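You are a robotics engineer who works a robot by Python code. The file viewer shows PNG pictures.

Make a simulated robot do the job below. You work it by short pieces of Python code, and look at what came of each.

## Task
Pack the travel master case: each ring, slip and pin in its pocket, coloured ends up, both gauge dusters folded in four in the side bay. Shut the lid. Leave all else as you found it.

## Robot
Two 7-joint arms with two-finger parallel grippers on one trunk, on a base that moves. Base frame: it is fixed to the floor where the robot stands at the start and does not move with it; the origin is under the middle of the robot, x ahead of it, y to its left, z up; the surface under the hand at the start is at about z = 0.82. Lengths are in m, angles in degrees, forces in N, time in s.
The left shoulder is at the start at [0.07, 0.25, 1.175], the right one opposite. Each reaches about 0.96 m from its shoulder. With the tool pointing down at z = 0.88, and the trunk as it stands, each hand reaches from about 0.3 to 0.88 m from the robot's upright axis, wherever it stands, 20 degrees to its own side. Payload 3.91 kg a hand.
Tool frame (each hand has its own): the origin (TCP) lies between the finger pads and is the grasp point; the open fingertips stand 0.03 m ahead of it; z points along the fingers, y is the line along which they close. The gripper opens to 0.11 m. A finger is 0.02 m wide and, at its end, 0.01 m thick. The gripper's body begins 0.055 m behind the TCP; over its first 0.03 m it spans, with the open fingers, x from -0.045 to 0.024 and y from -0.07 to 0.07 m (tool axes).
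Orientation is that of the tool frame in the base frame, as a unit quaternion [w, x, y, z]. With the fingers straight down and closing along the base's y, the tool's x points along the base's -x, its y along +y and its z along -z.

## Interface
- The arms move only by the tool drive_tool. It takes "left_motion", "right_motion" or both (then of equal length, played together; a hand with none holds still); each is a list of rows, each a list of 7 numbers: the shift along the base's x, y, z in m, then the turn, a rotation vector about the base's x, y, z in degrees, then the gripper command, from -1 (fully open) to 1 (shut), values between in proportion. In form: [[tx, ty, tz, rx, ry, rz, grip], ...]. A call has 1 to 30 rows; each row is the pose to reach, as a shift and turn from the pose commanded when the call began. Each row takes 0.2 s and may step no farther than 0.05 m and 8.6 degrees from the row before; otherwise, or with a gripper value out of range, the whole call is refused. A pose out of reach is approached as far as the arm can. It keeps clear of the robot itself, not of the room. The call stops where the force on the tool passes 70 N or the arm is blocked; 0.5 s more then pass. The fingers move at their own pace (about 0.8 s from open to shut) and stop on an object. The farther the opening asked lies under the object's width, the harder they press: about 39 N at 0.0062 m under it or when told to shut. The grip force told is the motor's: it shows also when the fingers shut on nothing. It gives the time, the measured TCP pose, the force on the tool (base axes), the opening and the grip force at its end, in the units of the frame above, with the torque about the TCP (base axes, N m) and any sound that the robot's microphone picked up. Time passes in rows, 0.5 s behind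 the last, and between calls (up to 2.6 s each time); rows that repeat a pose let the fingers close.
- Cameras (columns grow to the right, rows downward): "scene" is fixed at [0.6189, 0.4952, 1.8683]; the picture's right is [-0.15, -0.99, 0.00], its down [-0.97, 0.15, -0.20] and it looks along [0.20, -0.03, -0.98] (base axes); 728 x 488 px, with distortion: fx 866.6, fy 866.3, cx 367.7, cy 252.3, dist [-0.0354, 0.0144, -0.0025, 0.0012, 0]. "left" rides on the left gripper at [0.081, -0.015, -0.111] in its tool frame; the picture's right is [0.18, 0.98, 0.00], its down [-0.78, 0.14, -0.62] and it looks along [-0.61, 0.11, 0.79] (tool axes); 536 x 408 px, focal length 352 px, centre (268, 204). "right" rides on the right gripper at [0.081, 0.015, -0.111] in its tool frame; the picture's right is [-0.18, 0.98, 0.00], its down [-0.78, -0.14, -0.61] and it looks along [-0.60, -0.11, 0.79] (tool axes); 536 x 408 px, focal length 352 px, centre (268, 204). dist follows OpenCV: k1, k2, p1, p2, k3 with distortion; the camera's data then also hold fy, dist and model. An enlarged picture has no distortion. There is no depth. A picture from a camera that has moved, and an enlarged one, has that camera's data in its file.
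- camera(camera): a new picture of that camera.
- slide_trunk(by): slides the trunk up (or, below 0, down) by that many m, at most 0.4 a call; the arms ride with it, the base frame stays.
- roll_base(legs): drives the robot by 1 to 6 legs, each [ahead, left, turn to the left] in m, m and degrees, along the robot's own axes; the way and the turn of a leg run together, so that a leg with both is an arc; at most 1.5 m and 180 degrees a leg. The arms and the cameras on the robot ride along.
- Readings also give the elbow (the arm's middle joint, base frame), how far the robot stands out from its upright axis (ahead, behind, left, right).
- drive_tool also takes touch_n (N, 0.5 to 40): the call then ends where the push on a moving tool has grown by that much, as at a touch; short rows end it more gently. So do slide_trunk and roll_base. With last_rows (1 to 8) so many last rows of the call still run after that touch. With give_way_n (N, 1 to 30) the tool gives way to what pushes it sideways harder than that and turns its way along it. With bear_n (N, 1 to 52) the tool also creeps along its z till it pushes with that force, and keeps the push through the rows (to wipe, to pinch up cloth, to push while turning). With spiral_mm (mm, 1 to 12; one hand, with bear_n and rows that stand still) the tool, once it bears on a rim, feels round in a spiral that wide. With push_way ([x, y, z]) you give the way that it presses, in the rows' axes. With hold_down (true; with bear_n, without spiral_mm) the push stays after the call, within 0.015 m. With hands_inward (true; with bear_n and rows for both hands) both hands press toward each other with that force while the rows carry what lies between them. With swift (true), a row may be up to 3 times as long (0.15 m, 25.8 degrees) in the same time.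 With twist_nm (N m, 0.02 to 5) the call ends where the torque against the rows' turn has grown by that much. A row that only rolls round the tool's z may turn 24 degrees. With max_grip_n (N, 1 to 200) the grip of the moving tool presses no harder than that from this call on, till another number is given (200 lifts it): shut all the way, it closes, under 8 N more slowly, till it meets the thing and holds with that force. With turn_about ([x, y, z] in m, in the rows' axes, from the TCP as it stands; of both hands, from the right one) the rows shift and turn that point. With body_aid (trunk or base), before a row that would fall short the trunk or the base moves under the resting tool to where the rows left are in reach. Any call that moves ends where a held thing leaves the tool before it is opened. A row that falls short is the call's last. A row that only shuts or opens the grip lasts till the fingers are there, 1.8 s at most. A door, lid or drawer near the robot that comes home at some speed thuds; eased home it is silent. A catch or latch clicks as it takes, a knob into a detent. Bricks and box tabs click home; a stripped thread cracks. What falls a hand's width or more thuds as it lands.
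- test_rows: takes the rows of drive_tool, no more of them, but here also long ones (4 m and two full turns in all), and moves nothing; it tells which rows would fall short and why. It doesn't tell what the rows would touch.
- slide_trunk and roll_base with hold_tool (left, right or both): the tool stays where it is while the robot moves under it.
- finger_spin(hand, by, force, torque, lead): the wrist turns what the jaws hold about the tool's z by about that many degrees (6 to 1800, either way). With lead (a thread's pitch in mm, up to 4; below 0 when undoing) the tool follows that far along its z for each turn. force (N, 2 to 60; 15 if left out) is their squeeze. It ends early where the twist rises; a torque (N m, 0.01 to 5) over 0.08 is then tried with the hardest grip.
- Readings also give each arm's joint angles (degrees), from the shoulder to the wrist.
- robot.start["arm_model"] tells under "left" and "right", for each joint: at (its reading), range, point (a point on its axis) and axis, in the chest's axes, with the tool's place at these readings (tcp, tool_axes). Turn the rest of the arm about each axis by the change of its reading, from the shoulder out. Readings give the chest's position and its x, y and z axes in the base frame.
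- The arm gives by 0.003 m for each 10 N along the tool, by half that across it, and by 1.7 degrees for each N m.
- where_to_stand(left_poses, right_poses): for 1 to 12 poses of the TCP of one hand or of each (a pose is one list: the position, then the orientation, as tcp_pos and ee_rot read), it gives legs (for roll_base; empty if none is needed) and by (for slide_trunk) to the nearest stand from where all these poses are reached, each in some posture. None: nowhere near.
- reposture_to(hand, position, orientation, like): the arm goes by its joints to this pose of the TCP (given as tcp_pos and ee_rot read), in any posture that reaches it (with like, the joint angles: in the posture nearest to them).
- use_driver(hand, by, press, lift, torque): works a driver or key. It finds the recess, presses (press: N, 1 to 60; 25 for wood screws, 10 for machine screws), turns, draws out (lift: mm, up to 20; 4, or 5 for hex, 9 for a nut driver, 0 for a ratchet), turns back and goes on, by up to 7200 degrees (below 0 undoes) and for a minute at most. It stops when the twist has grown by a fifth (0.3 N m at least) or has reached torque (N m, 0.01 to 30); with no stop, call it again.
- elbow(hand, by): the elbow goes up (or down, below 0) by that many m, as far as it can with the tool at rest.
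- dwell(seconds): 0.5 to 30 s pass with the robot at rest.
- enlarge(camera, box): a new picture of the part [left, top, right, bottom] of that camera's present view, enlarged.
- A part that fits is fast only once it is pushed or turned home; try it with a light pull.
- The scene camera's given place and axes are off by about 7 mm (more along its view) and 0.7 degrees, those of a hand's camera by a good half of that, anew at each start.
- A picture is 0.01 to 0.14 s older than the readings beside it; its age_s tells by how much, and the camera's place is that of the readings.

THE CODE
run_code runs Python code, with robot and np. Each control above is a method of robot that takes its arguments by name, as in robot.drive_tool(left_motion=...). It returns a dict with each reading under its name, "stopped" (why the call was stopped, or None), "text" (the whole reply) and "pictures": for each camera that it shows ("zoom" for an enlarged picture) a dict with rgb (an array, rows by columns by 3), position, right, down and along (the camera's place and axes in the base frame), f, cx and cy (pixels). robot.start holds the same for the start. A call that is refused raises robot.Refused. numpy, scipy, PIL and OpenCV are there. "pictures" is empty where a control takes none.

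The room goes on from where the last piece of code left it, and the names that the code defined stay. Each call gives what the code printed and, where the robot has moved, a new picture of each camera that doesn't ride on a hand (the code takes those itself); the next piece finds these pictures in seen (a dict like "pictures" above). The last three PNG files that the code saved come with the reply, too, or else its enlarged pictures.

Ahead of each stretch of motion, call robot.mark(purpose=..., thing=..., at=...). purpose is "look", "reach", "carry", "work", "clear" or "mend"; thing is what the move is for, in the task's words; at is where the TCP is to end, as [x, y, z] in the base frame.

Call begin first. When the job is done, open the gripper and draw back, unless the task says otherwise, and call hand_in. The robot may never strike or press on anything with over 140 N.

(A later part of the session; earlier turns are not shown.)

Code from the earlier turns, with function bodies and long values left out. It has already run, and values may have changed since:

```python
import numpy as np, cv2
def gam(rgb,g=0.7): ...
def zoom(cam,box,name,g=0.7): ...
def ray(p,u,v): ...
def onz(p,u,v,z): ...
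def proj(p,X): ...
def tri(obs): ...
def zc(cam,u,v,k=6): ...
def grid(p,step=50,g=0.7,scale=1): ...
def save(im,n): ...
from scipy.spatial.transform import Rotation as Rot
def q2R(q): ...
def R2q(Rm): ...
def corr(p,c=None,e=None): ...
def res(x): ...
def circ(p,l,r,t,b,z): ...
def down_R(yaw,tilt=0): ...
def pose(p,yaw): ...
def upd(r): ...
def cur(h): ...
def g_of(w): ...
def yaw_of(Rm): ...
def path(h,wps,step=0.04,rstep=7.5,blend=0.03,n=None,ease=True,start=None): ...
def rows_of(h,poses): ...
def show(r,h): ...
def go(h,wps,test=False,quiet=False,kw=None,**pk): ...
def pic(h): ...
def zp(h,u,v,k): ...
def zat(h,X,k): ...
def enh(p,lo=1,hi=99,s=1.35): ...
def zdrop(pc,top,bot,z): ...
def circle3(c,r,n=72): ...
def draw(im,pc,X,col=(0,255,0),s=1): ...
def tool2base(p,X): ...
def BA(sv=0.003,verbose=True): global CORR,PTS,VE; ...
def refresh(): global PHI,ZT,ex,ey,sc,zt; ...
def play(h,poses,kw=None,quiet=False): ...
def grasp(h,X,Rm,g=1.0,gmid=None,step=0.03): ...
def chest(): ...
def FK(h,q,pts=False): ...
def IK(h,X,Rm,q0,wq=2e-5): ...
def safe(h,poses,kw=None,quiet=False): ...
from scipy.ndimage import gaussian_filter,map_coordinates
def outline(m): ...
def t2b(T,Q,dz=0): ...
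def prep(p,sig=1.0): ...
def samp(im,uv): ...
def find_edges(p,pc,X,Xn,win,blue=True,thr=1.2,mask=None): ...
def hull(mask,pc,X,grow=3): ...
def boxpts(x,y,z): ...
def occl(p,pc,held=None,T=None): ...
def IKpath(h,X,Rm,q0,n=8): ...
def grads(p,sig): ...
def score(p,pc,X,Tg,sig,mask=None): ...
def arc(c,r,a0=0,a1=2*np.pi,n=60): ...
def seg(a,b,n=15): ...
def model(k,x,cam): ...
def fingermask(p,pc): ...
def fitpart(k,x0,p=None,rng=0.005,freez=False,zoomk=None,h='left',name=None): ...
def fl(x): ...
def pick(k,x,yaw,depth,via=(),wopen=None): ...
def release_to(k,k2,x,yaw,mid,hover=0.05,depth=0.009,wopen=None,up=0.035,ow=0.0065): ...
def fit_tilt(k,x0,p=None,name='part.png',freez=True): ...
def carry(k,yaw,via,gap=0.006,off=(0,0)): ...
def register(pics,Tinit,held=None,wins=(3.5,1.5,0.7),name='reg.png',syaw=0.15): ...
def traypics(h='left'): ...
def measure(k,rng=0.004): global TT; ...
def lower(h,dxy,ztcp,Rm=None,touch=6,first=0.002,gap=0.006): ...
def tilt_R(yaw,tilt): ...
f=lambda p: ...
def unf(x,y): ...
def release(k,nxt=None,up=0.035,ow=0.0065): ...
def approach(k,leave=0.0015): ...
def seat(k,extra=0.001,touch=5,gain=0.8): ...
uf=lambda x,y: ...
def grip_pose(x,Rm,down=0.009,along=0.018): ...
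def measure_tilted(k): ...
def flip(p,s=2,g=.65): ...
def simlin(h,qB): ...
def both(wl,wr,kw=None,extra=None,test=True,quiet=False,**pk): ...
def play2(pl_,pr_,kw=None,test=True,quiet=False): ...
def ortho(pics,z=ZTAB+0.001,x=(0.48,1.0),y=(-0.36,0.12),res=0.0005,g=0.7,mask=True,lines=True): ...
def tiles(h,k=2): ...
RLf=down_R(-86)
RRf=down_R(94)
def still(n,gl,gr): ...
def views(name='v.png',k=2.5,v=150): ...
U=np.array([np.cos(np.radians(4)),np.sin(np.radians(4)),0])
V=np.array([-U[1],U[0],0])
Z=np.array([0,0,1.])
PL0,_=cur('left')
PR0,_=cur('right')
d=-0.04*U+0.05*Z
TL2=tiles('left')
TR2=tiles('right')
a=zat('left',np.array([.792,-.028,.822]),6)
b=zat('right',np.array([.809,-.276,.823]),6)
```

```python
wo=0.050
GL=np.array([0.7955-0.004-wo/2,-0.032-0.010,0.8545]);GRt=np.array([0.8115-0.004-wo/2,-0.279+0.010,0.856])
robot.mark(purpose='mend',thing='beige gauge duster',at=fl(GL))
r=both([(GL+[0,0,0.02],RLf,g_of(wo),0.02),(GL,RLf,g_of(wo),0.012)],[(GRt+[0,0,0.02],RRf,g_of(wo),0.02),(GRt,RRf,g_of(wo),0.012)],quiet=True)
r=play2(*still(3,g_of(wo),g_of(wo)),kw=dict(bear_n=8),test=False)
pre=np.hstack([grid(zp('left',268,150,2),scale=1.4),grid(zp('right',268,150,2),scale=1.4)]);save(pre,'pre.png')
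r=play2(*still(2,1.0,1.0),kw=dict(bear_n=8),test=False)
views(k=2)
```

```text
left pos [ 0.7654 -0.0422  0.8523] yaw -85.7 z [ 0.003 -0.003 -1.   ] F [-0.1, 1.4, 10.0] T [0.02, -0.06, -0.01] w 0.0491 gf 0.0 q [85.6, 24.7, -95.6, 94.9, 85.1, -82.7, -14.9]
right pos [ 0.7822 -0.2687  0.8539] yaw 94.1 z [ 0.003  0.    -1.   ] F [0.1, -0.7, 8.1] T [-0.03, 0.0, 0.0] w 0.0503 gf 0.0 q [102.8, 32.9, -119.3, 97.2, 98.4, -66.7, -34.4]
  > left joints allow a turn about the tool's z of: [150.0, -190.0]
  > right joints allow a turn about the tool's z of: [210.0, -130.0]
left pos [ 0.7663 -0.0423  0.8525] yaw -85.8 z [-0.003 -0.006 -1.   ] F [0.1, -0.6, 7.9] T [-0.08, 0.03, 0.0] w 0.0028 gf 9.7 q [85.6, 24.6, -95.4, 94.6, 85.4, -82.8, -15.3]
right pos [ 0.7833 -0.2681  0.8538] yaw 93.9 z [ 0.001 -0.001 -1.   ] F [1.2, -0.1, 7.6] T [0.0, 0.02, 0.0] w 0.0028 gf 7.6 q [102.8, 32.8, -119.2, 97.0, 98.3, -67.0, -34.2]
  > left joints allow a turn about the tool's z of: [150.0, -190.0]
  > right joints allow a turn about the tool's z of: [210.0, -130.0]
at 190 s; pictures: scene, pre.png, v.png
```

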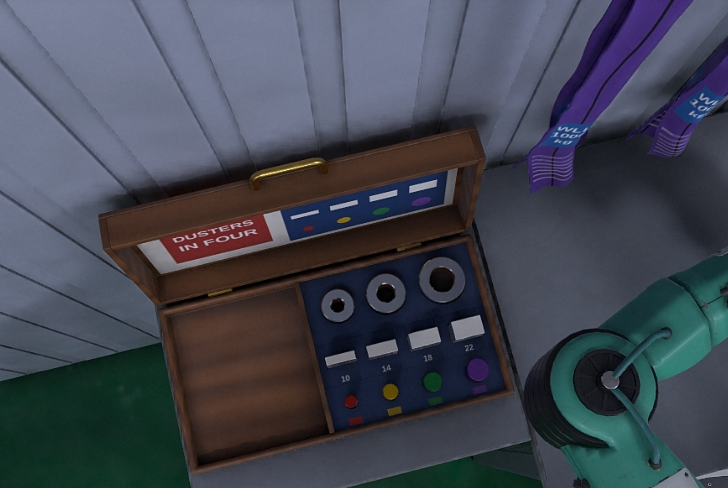

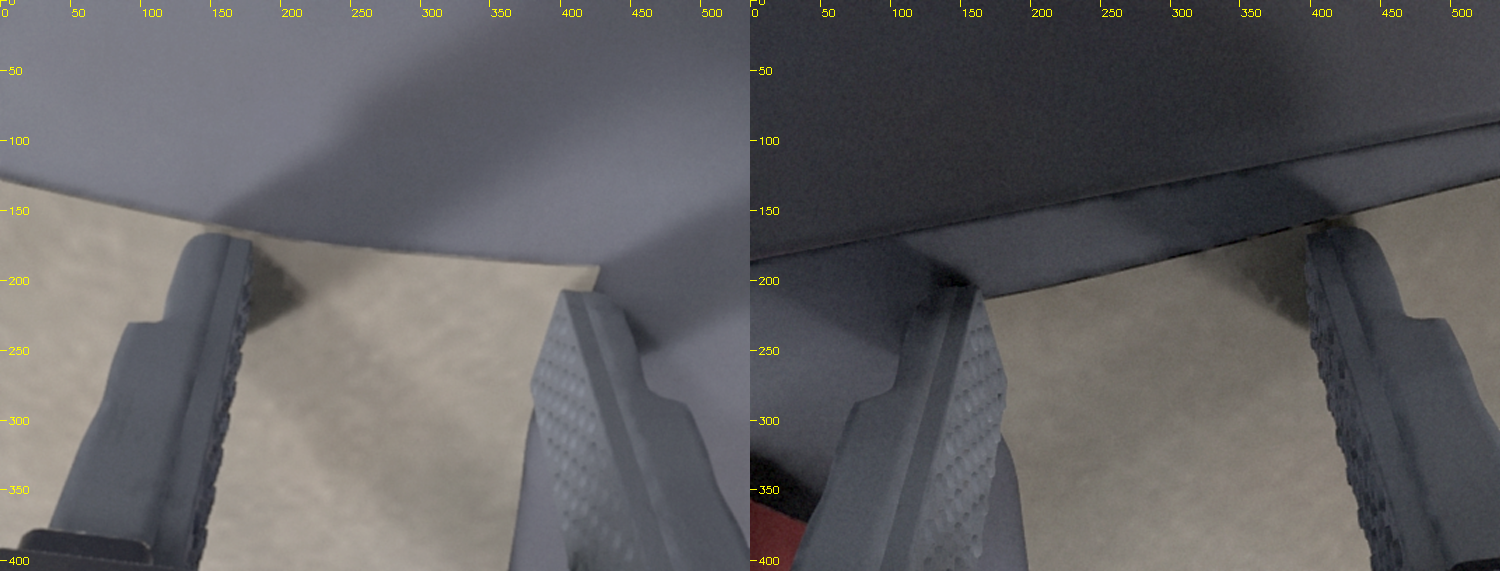

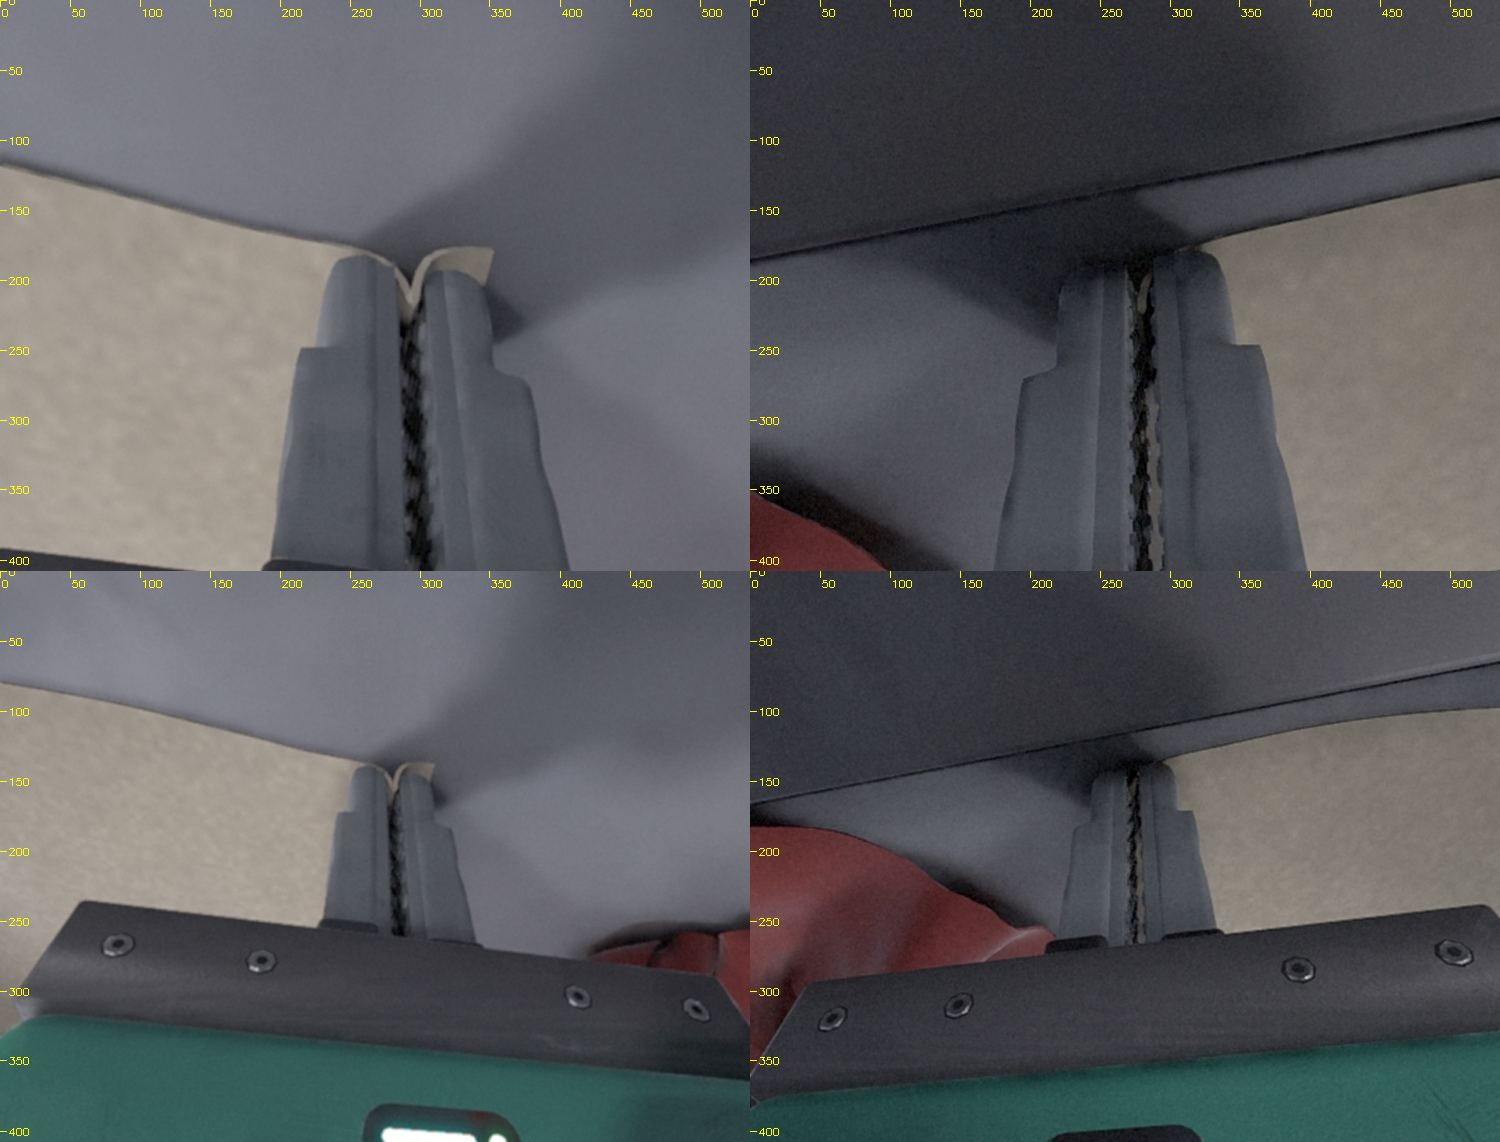

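```python
PL0,_=cur('left');PR0,_=cur('right')
robot.mark(purpose='work',thing='beige gauge duster',at=fl(PL0-0.19*U))
d=-0.085*U+0.08*Z
r=both([(PL0+0.012*Z-0.004*U,RLf,1,0.012),(PL0+d,RLf,1,0.015)],[(PR0+0.012*Z-0.004*U,RRf,1,0.012),(PR0+d,RRf,1,0.015)])
views(k=2)
TL=tiles('left');TR=tiles('right')
save(np.hstack([ortho(TL,z=0.822,x=(0.5,0.86),y=(-0.2,0.04),res=0.0005),ortho(TR,z=0.823,x=(0.5,0.86),y=(-0.36,-0.12),res=0.0005)]),'o.png')
```

```text
left pos [ 0.681  -0.048   0.9282] yaw -86.3 z [-0.001  0.001 -1.   ] F [0.2, 0.2, 0.2] T [-0.07, 0.01, 0.0] w 0.0028 gf 9.4 q [91.7, 27.6, -92.1, 111.0, 90.8, -88.3, -2.8]
right pos [ 0.6981 -0.2751  0.9292] yaw 94.5 z [-0.001 -0.001 -1.   ] F [0.1, 0.5, -0.2] T [-0.04, 0.02, 0.0] w 0.0028 gf 7.4 q [112.4, 40.3, -117.6, 114.7, 100.6, -71.9, -25.9]
  > left joints allow a turn about the tool's z of: [160.0, -170.0]
  > right joints allow a turn about the tool's z of: [210.0, -140.0]
at 192 s; pictures: scene, v.png, o.png
```

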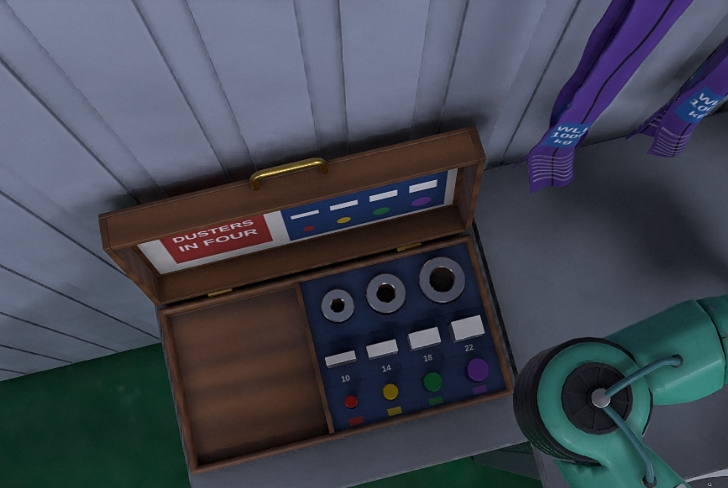

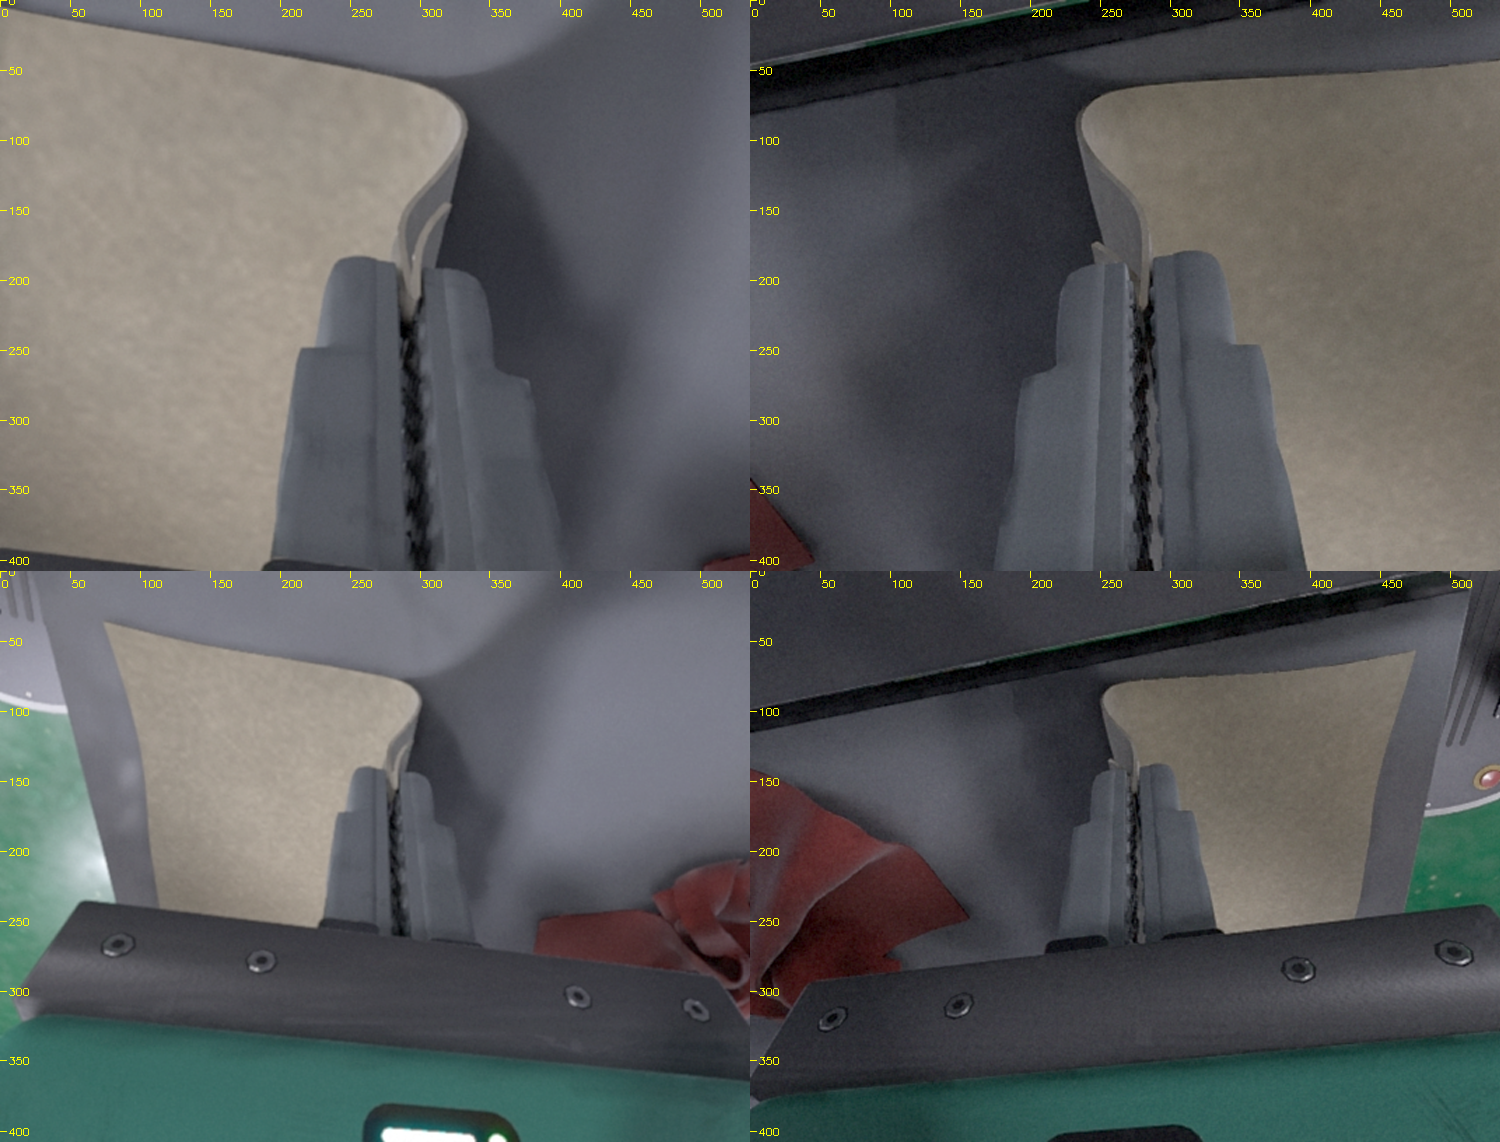

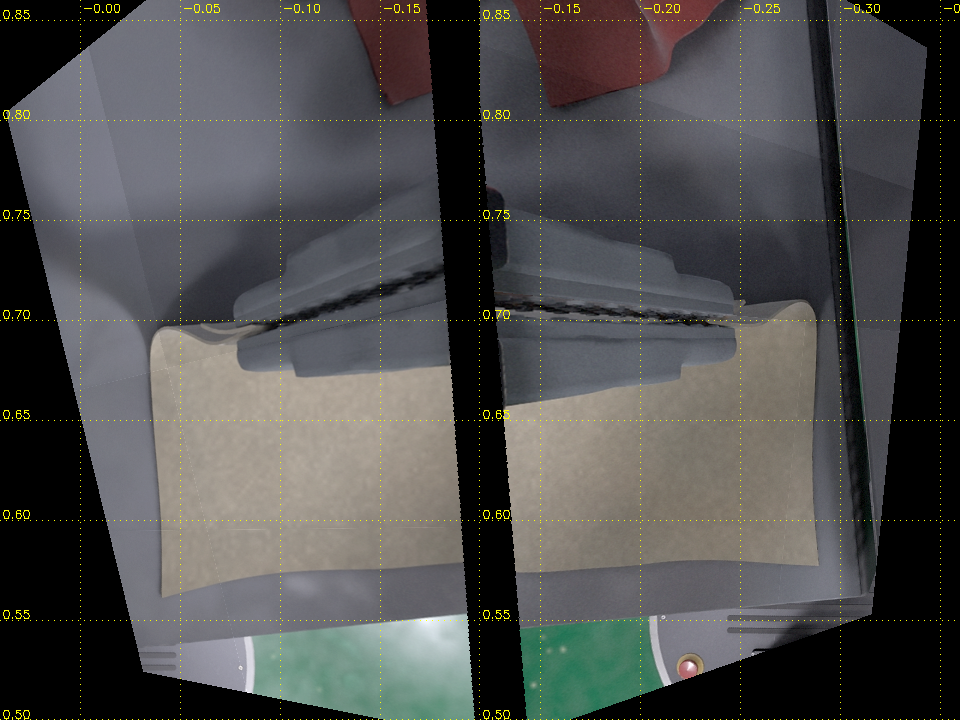

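```python
def lean(Rm,axis,deg): return Rot.from_rotvec(np.array(axis)*np.radians(deg)).as_matrix()@Rm
def tip2tcp(tip,Rm): return np.array(tip)-0.03*Rm[:,2]
ZL,ZR=0.8205,0.8218   # bench as each arm reads it here
RL2=lean(RLf,V,-20);RR2=lean(RRf,V,-20);print(RL2[:,2])
tL=np.array([0.619,-0.049,ZL+0.014]);tR=np.array([0.633,-0.278,ZR+0.014])
robot.mark(purpose='work',thing='beige gauge duster',at=fl(tip2tcp(tL,RL2)))
r=both([(tip2tcp(tL+0.028*U+0.036*Z,lean(RLf,V,-10)),lean(RLf,V,-10),1,0.015),(tip2tcp(tL,RL2),RL2,1,0.012)],
       [(tip2tcp(tR+0.028*U+0.036*Z,lean(RRf,V,-10)),lean(RRf,V,-10),1,0.015),(tip2tcp(tR,RR2),RR2,1,0.012)])
views(k=1.6)
TL=tiles('left');TR=tiles('right')
save(np.hstack([ortho(TL,z=0.822,x=(0.52,0.76),y=(-0.18,0.02),res=0.0003),ortho(TR,z=0.823,x=(0.52,0.76),y=(-0.34,-0.14),res=0.0003)]),'o.png')
```

```text
[ 0.3412  0.0239 -0.9397]
left pos [ 0.6089 -0.0498  0.8632] yaw -85.8 z [ 0.342  0.029 -0.939] F [0.1, -0.7, 0.5] T [-0.03, 0.03, 0.0] w 0.0028 gf 9.1 q [87.8, 25.1, -102.2, 130.0, 60.9, -88.7, 21.9]
right pos [ 0.6222 -0.2785  0.8644] yaw 93.9 z [ 0.337  0.028 -0.941] F [0.0, 0.7, 0.1] T [0.02, 0.02, 0.01] w 0.0028 gf 7.4 q [107.5, 44.6, -125.0, 137.1, 59.9, -65.7, 5.5]
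  > left joints allow a turn about the tool's z of: [220.0, -170.0]
  > right joints allow a turn about the tool's z of: [180.0, -190.0]
at 195 s; pictures: scene, v.png, o.png
```

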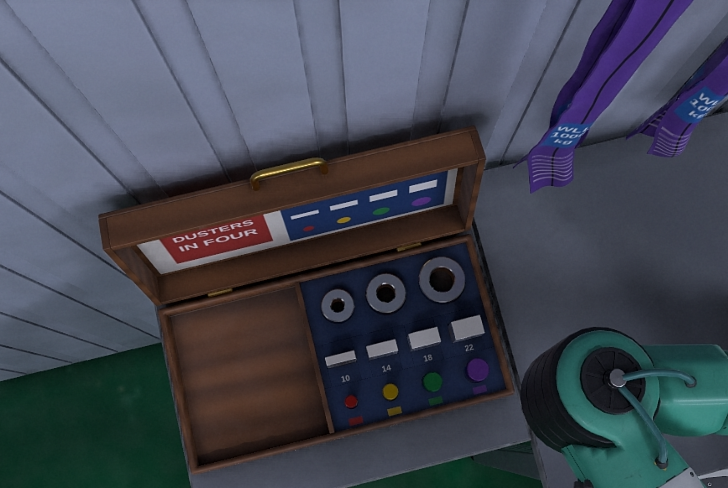

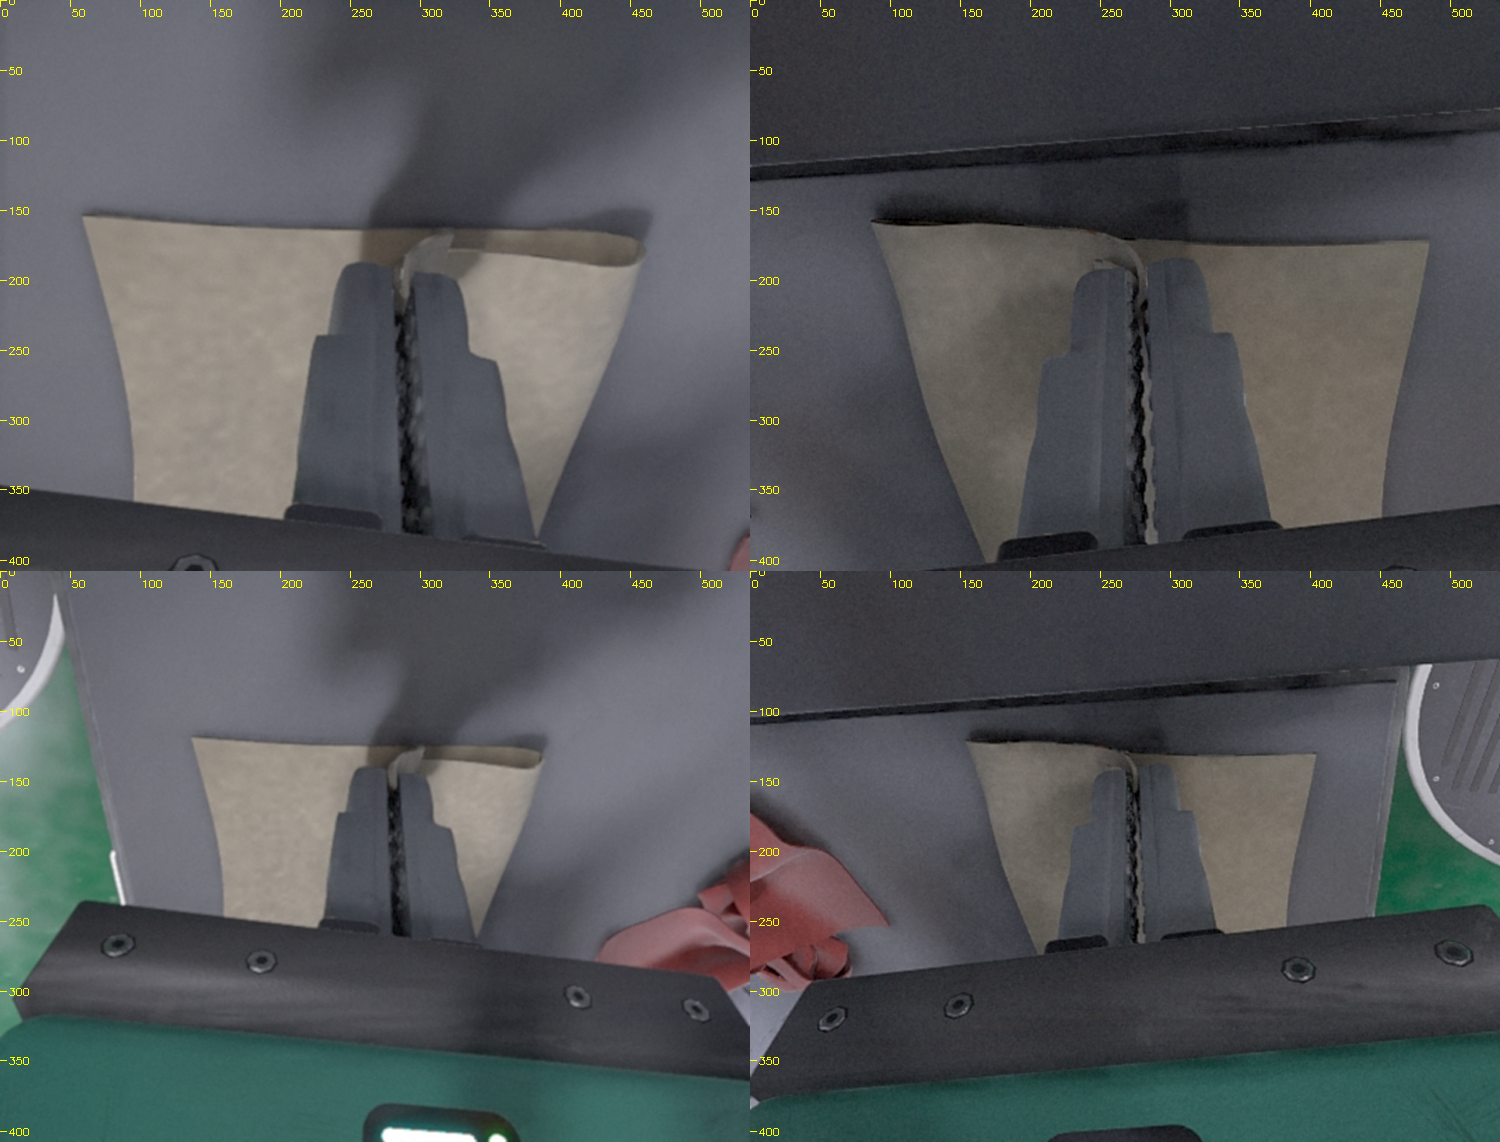

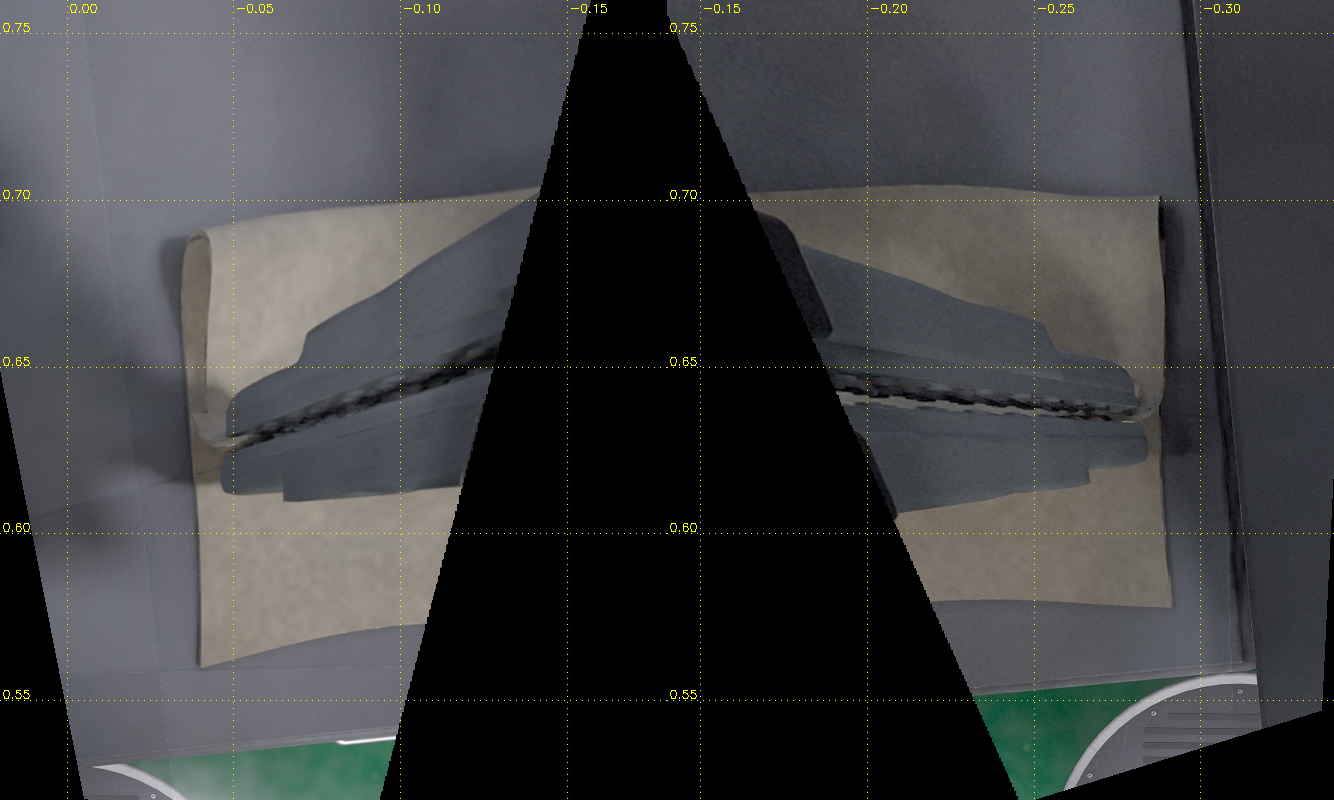

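```python
pL,_=cur('left');pR,_=cur('right');pL=pL-0.006*U;pR=pR-0.001*U
robot.mark(purpose='clear',thing='beige gauge duster',at=fl(pL+0.09*Z))
g1=g_of(0.03);g2=g_of(0.05)
def rel(p,Rm,Rf,out):
    return [(p,Rm,1),(p+0.003*Z,Rm,g_of(0.015)),(p+0.008*Z-0.003*U,Rm,g1),(p+0.02*Z-0.008*U,Rm,g2),(p+0.04*Z-0.008*U,lean(Rf,V,-15),g2),(p+0.065*Z+0.005*U+out*.4,lean(Rf,V,-8),g2),(p+0.085*Z+0.02*U+out*.8,lean(Rf,V,-2),g2),(p+0.09*Z+0.025*U+out,Rf,g2)]
r=play2(rel(pL,RL2,RLf,0.0*V),rel(pR,RR2,RRf,0.0*V))
TL=tiles('left');TR=tiles('right')
save(np.hstack([ortho(TL,z=0.823,x=(0.52,0.76),y=(-0.2,0.0),res=0.0003),ortho(TR,z=0.824,x=(0.52,0.76),y=(-0.33,-0.13),res=0.0003)]),'o.png')
save(np.hstack([grid(TL[0],scale=1.4),grid(TR[0],scale=1.4)]),'v.png')
```

```text
left pos [ 0.6278 -0.0488  0.9527] yaw -86.2 z [ 0.006 -0.005 -1.   ] F [0.3, 0.2, -0.3] T [-0.04, 0.04, -0.01] w 0.0497 gf 0.1 q [93.1, 28.5, -89.5, 119.9, 92.8, -90.1, 5.3]
right pos [ 0.6467 -0.2769  0.9534] yaw 93.8 z [-0.001 -0.001 -1.   ] F [0.0, -0.3, -0.4] T [0.02, -0.01, 0.0] w 0.0503 gf 0.1 q [117.4, 43.1, -117.9, 123.6, 102.2, -72.5, -20.1]
  > left joints allow a turn about the tool's z of: [170.0, -170.0]
  > right joints allow a turn about the tool's z of: [200.0, -150.0]
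at 198 s; pictures: scene, o.png, v.png
```

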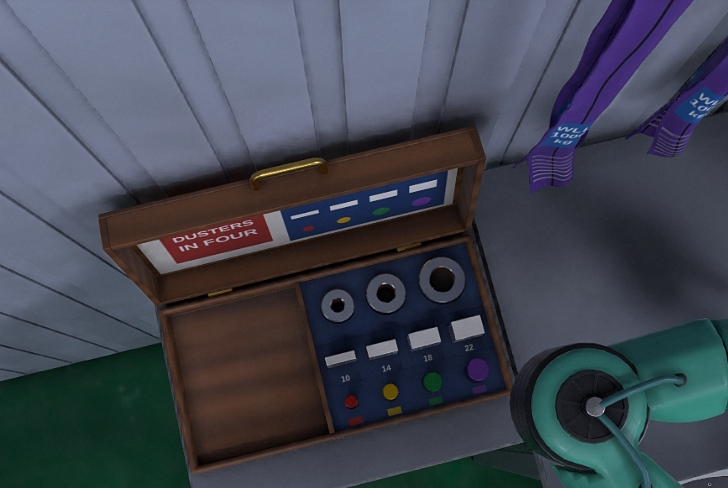

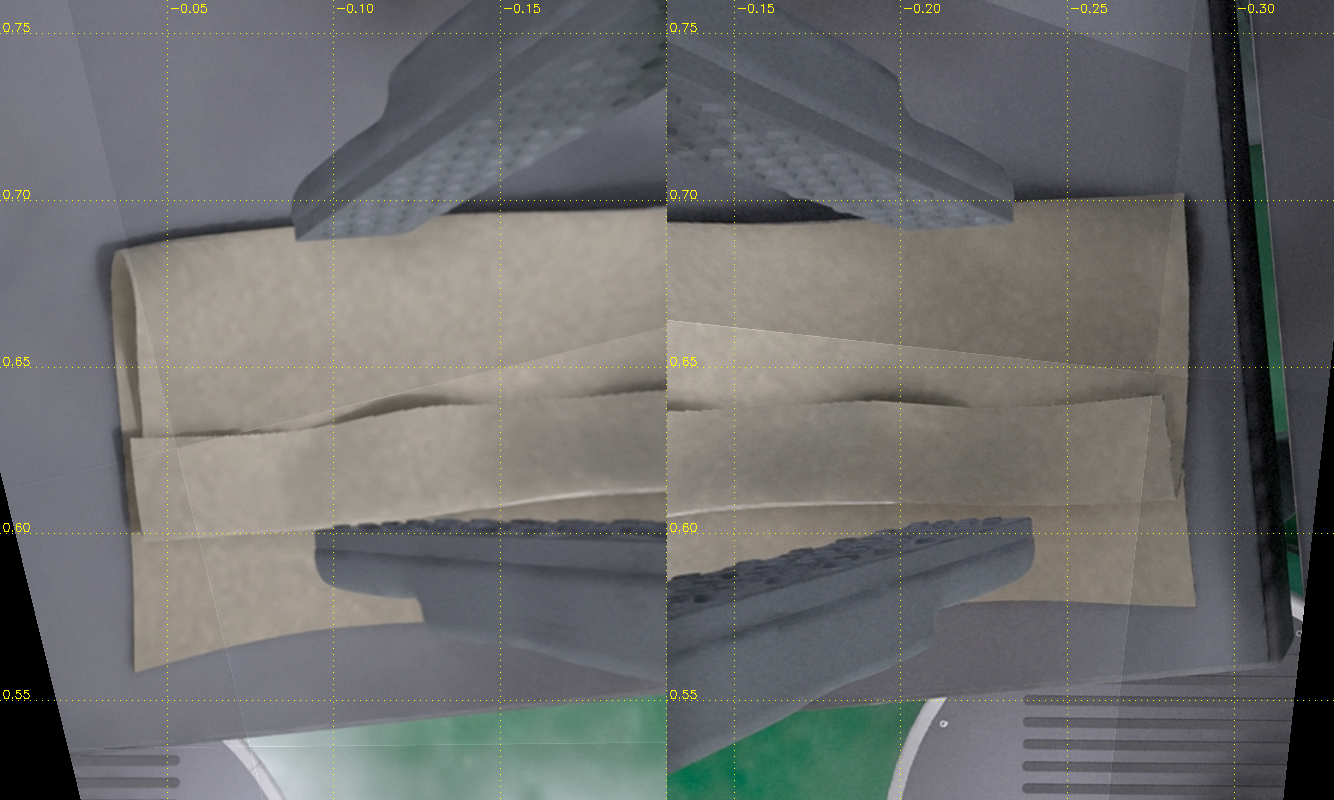

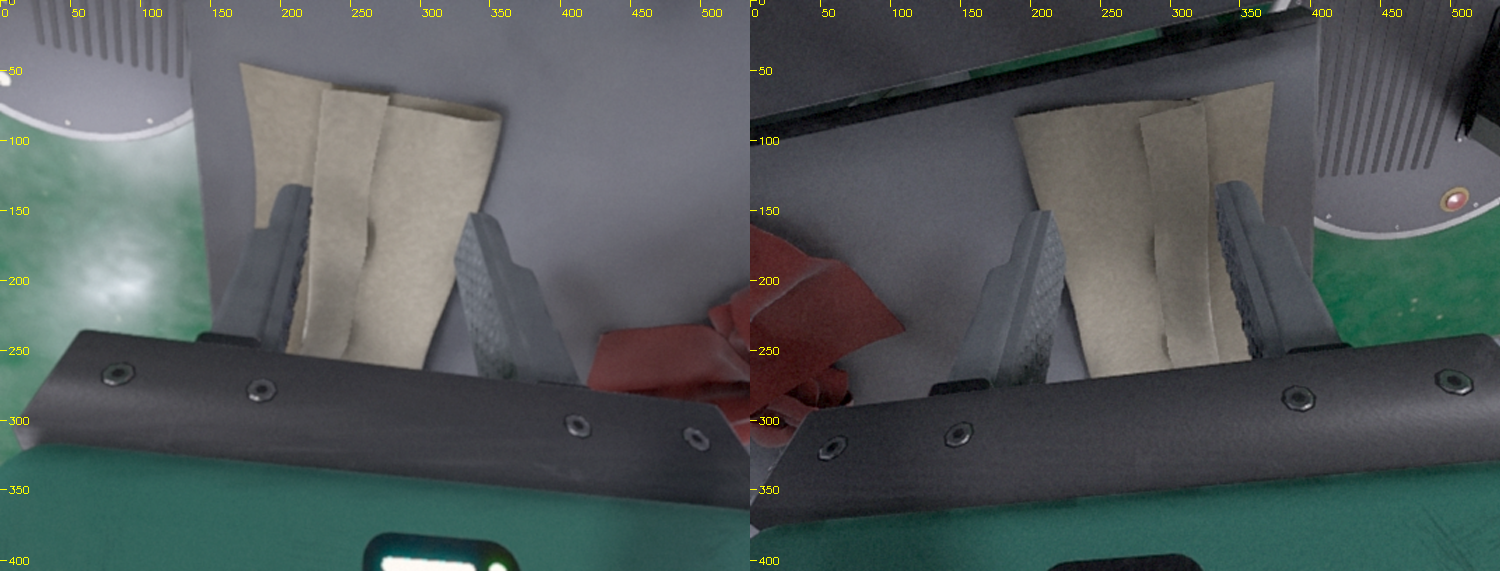

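```python
ZLs=[zat('left',np.array([0.635,y,0.825]),5) for y in(-0.06,-0.12,-0.18)];ZRs=[zat('right',np.array([0.635,y,0.825]),5) for y in(-0.26,-0.2,-0.14)]
save(np.vstack([np.hstack([enh(p,s=1) for p in ZLs]),np.hstack([enh(p,s=1) for p in ZRs])]),'v.png')
def gray_ortho(p,z,x,y,res):
    xs=np.arange(x[1],x[0],-res);ys=np.arange(y[1],y[0],-res);XX,YY=np.meshgrid(xs,ys,indexing='ij')
    uv=proj(corr(p),np.c_[XX.ravel(),YY.ravel(),np.full(XX.size,z)]).reshape(*XX.shape,2).astype(np.float32)-.5
    g=cv2.remap(p['rgb'].astype(np.float32).mean(2),uv[...,0],uv[...,1],cv2.INTER_LINEAR);g=np.log(g+5)
    return gaussian_filter(g,1.2)-gaussian_filter(g,6),xs,ys
a=zat('left',np.array([0.635,-0.16,0.825]),3.5);b=zat('right',np.array([0.635,-0.165,0.825]),3.5)
zs=np.arange(0.818,0.84,0.0004);best=None
for dx in np.arange(-0.005,0.0051,0.001):
    C=[]
    for z in zs:
        A,xs,ys=gray_ortho(a,z,(0.58,0.69),(-0.205,-0.12),0.0004);B,_,_=gray_ortho(b,z,(0.58+dx,0.69+dx),(-0.205,-0.12),0.0004);B=B[:A.shape[0]];A=A[:B.shape[0]]
        f=lambda M:gaussian_filter(M,(7,12));C.append(f(A*B)/np.sqrt(f(A*A)*f(B*B)+1e-12))
    C=np.array(C);m=C.max(0).mean()
    if best is None or m>best[0]: best=(m,dx,C)
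m,dx,C=best;print(m,dx);Hh=zs[C.argmax(0)]*1000-820;Q=C.max(0)
print('y   ',ys[::25].round(3))
for i in range(0,Hh.shape[0],12): print('%.3f'%xs[i],' '.join('%5.1f%s'%(h,'*' if q>.55 else ' ') for h,q in zip(Hh[i,::25],Q[i,::25])))
```

```text
0.52649987 -0.002
y    [-0.12 -0.13 -0.14 -0.15 -0.16 -0.17 -0.18 -0.19 -0.2 ]
0.690   4.4   20.0*  20.0*  14.4*  15.6*  16.0*  16.8*  15.6    8.0*
0.685  10.0   10.8   20.0   13.6*  15.6*  19.6*  16.8*  14.4    4.4 
0.680  12.0    9.2   10.0    2.0   13.2   13.2   13.2   10.8*  10.8*
0.676   6.4    7.2    8.8    9.6   10.0*  10.0*  10.4   10.4*   7.6*
0.671  15.6   16.4   16.4    7.2    8.0   -0.8   -1.6    7.6*   6.8*
0.666   4.0*   4.4*   4.8    5.2    4.8    5.6*   5.6*   5.6*   5.2*
0.661   3.2    3.6    4.0*   4.4*   4.4*   4.4*   4.4*   4.4*   4.0*
0.656   2.8*   3.2*   3.2*   3.2*   3.6*   3.6*   3.6*   3.6*   3.2*
0.652   2.8*   2.8*   2.8*   2.8*   2.8*   3.2*   3.2*   2.8*   3.2*
0.647   2.4*   2.4*   2.4*   2.8*   2.8*   2.8*  -1.2*   9.2*   9.6*
0.642   2.0*   1.2*   1.2*   2.4*   3.2*   2.8*  -1.2*   9.6*  10.4*
0.637  16.0*   0.4*   0.8*   0.8*   5.2*   5.2*  -0.0*   9.6*  10.4*
0.632  18.4*   2.4*   2.4*   0.8    6.0    6.0    8.8*   9.6*  10.0*
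0.628  11.6*  11.2*   7.6    9.2   -0.0    8.8   12.0   12.0   12.0 
0.623  13.6   12.0   11.6*  12.4*  -0.4   16.8*  20.0*  14.0*  13.6*
0.618  13.2*  13.2   12.0   15.6*  16.4*  17.2*  17.2*  17.2*  18.8*
0.613  14.4*  19.6   19.6*  20.0*  17.2*  17.6*  17.2*  18.0*  18.8*
0.608  18.0    4.8   16.0   19.6   14.0   11.2   17.2   15.6   20.0*
0.604  17.6   10.0   16.0   11.2   20.0    2.0    1.2   12.0    8.4*
0.599  17.2    6.4   10.0   13.2   20.0   -2.0   -0.0   10.8    8.4*
0.594  16.4   13.2   13.2   13.6*  -2.0   14.4   11.2    9.6    8.4 
0.589   8.0   12.0   12.0   13.2   12.8   12.0    8.0   -2.0   -2.0 
0.584   8.0    8.0   10.0    7.2    4.8    8.0    6.8   -2.0   -2.0
at 198 s; pictures: v.png
```

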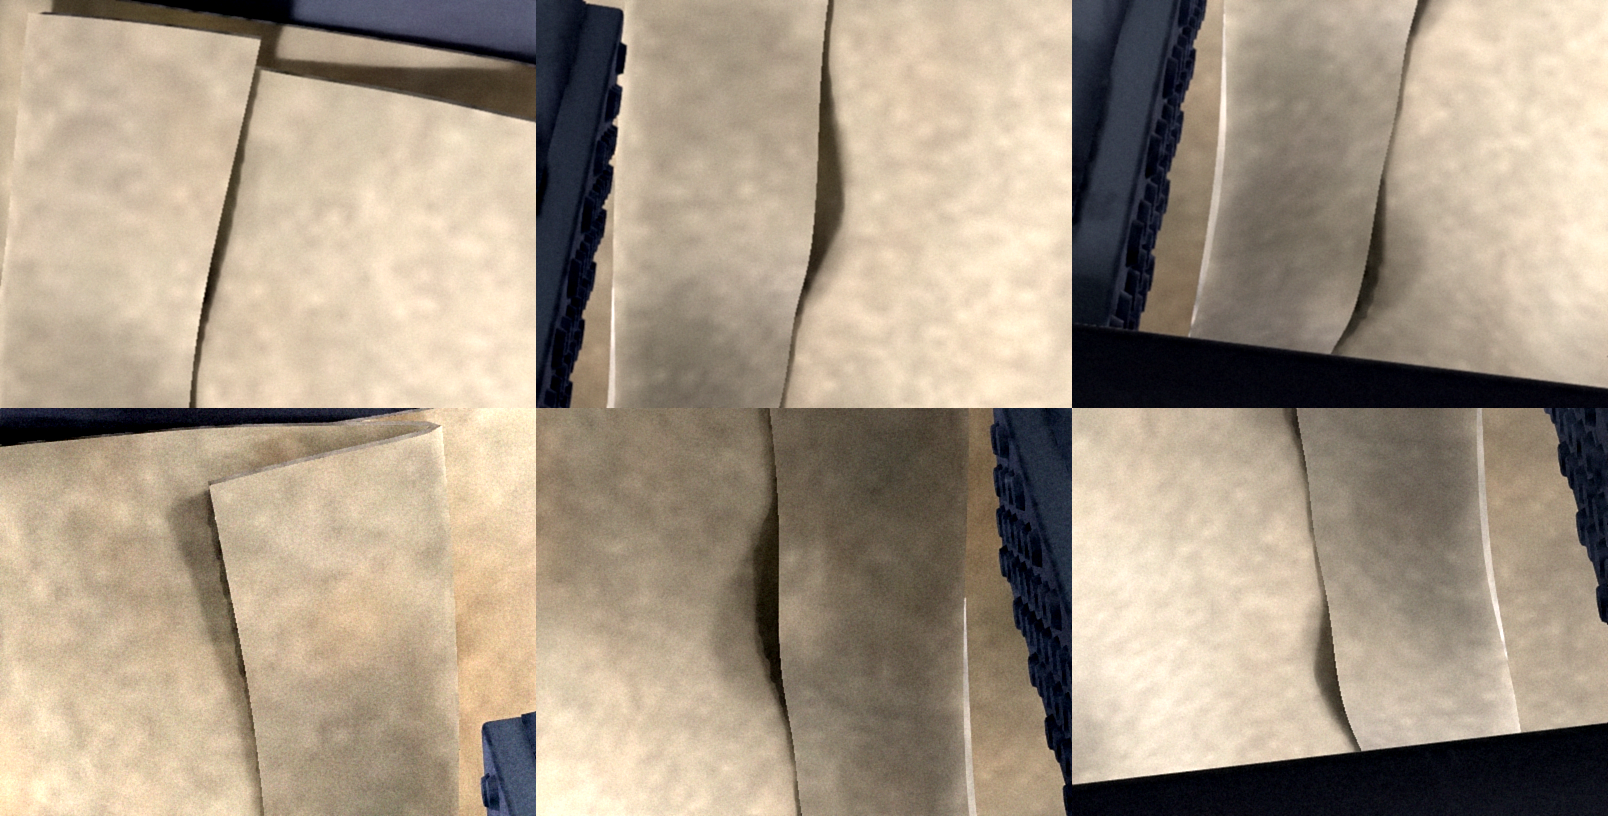

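```python
wo=0.060
prof=np.array([[.004,1.5],[-.002,2],[-.0065,8],[-.0105,17],[-.0175,24],[-.0285,27],[-.0435,22],[-.058,15],[-.066,14]])
def sweep(edge,z0,Rm):
    pts=[np.array([*edge,z0+0.03])+U*(a-wo/2)+Z*b*1e-3 for a,b in prof];return pts
sl=sweep((0.6385,-0.120),0.8246,RLf);sr=sweep((0.6405,-0.266),0.826,RRf)
robot.mark(purpose='mend',thing='beige gauge duster',at=fl(sl[-1]))
r=both([(sl[0]+0.03*Z,RLf,g_of(wo),0.03),(sl[0],RLf,g_of(wo),0.015)],[(sr[0]+0.03*Z,RRf,g_of(wo),0.03),(sr[0],RRf,g_of(wo),0.015)])
save(np.hstack([grid(zp('left',340,160,3),scale=1.4),grid(zp('right',190,160,3),scale=1.4)]),'pre.png')
```

```text
left pos [ 0.6125 -0.122   0.8561] yaw -85.7 z [-0.002  0.004 -1.   ] F [0.4, 0.2, 0.2] T [-0.03, 0.05, 0.0] w 0.0596 gf 0.2 q [85.3, 16.7, -96.8, 113.7, 82.4, -84.5, 12.0]
right pos [ 0.6144 -0.268   0.8573] yaw 94.3 z [ 0.002 -0.004 -1.   ] F [0.1, 0.4, -0.2] T [-0.06, 0.01, 0.01] w 0.061 gf 0.0 q [108.2, 40.2, -123.9, 127.7, 87.6, -64.6, -10.3]
  > left joints allow a turn about the tool's z of: [180.0, -170.0]
  > right joints allow a turn about the tool's z of: [180.0, -160.0]
at 200 s; pictures: scene, pre.png
```

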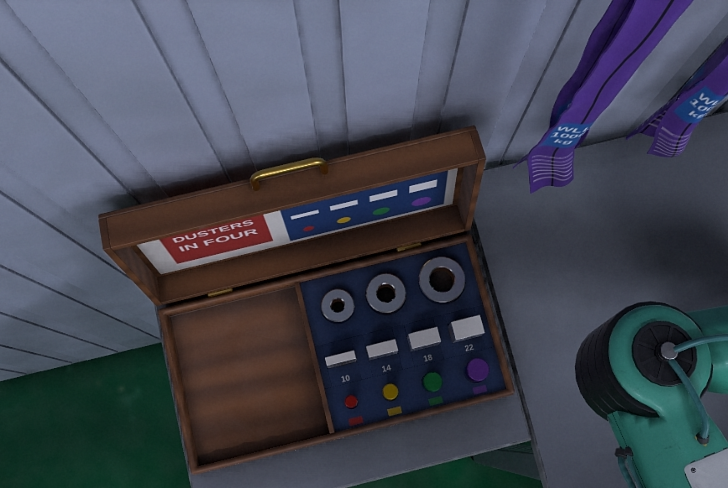

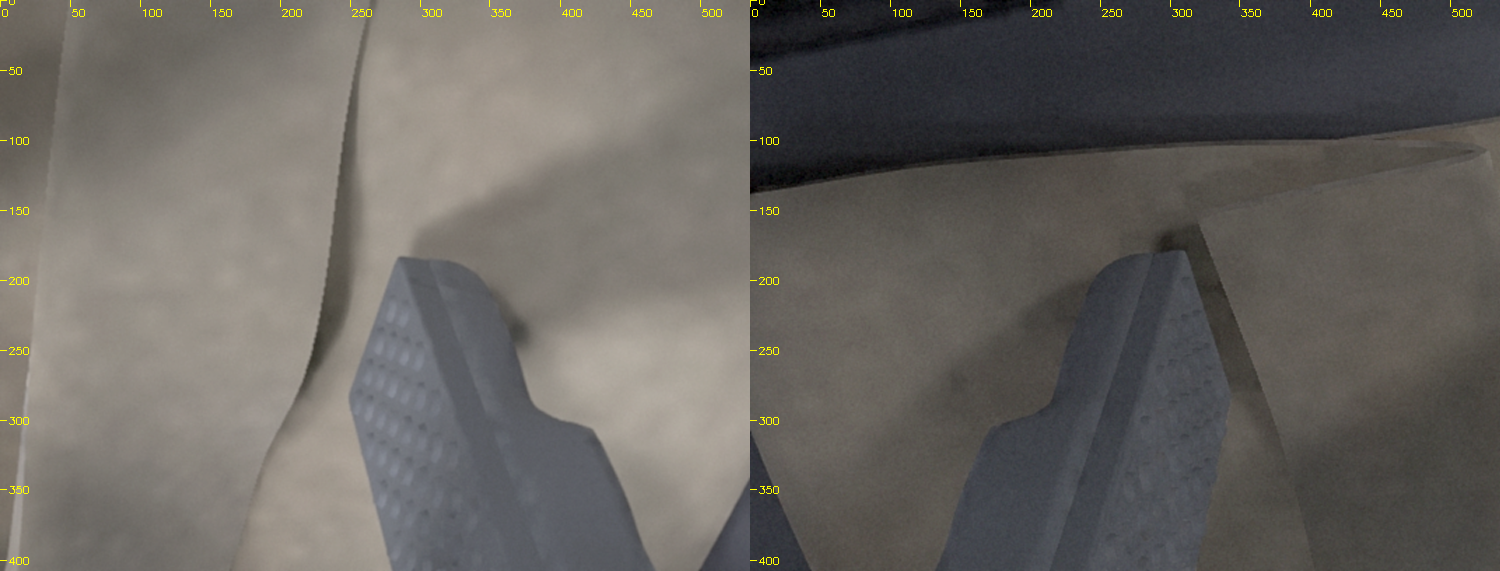

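```python
def dense(pts,Rm,g,sub=2):
    out=[]
    for a,b in zip(pts[:-1],pts[1:]):
        for t in np.linspace(0,1,sub+1)[1:]: out.append((a+(b-a)*t,Rm,g))
    return out
sl2=[sl[0]]+[p-0.003*U-0.001*Z for p in sl[1:]];sr2=[sr[0]]+[p-0.0005*U for p in sr[1:]]
robot.mark(purpose='mend',thing='beige gauge duster',at=fl(sl2[-1]))
r=play2(dense(sl2[:6],RLf,g_of(wo)),dense(sr2[:6],RRf,g_of(wo)))
views(k=1.6)
```

```text
left pos [ 0.5775 -0.1246  0.8807] yaw -86.2 z [-0.002  0.004 -1.   ] F [0.4, 0.2, 0.1] T [-0.02, 0.05, 0.0] w 0.0596 gf 0.1 q [86.7, 15.8, -94.9, 118.9, 84.3, -86.6, 17.3]
right pos [ 0.581  -0.2706  0.8842] yaw 93.8 z [ 0.003  0.006 -1.   ] F [0.4, 0.1, -0.3] T [-0.03, 0.05, 0.01] w 0.061 gf 0.1 q [111.1, 42.7, -122.2, 134.0, 88.9, -66.6, -6.7]
  > left joints allow a turn about the tool's z of: [190.0, -160.0]
  > right joints allow a turn about the tool's z of: [180.0, -160.0]
at 202 s; pictures: scene, v.png
```

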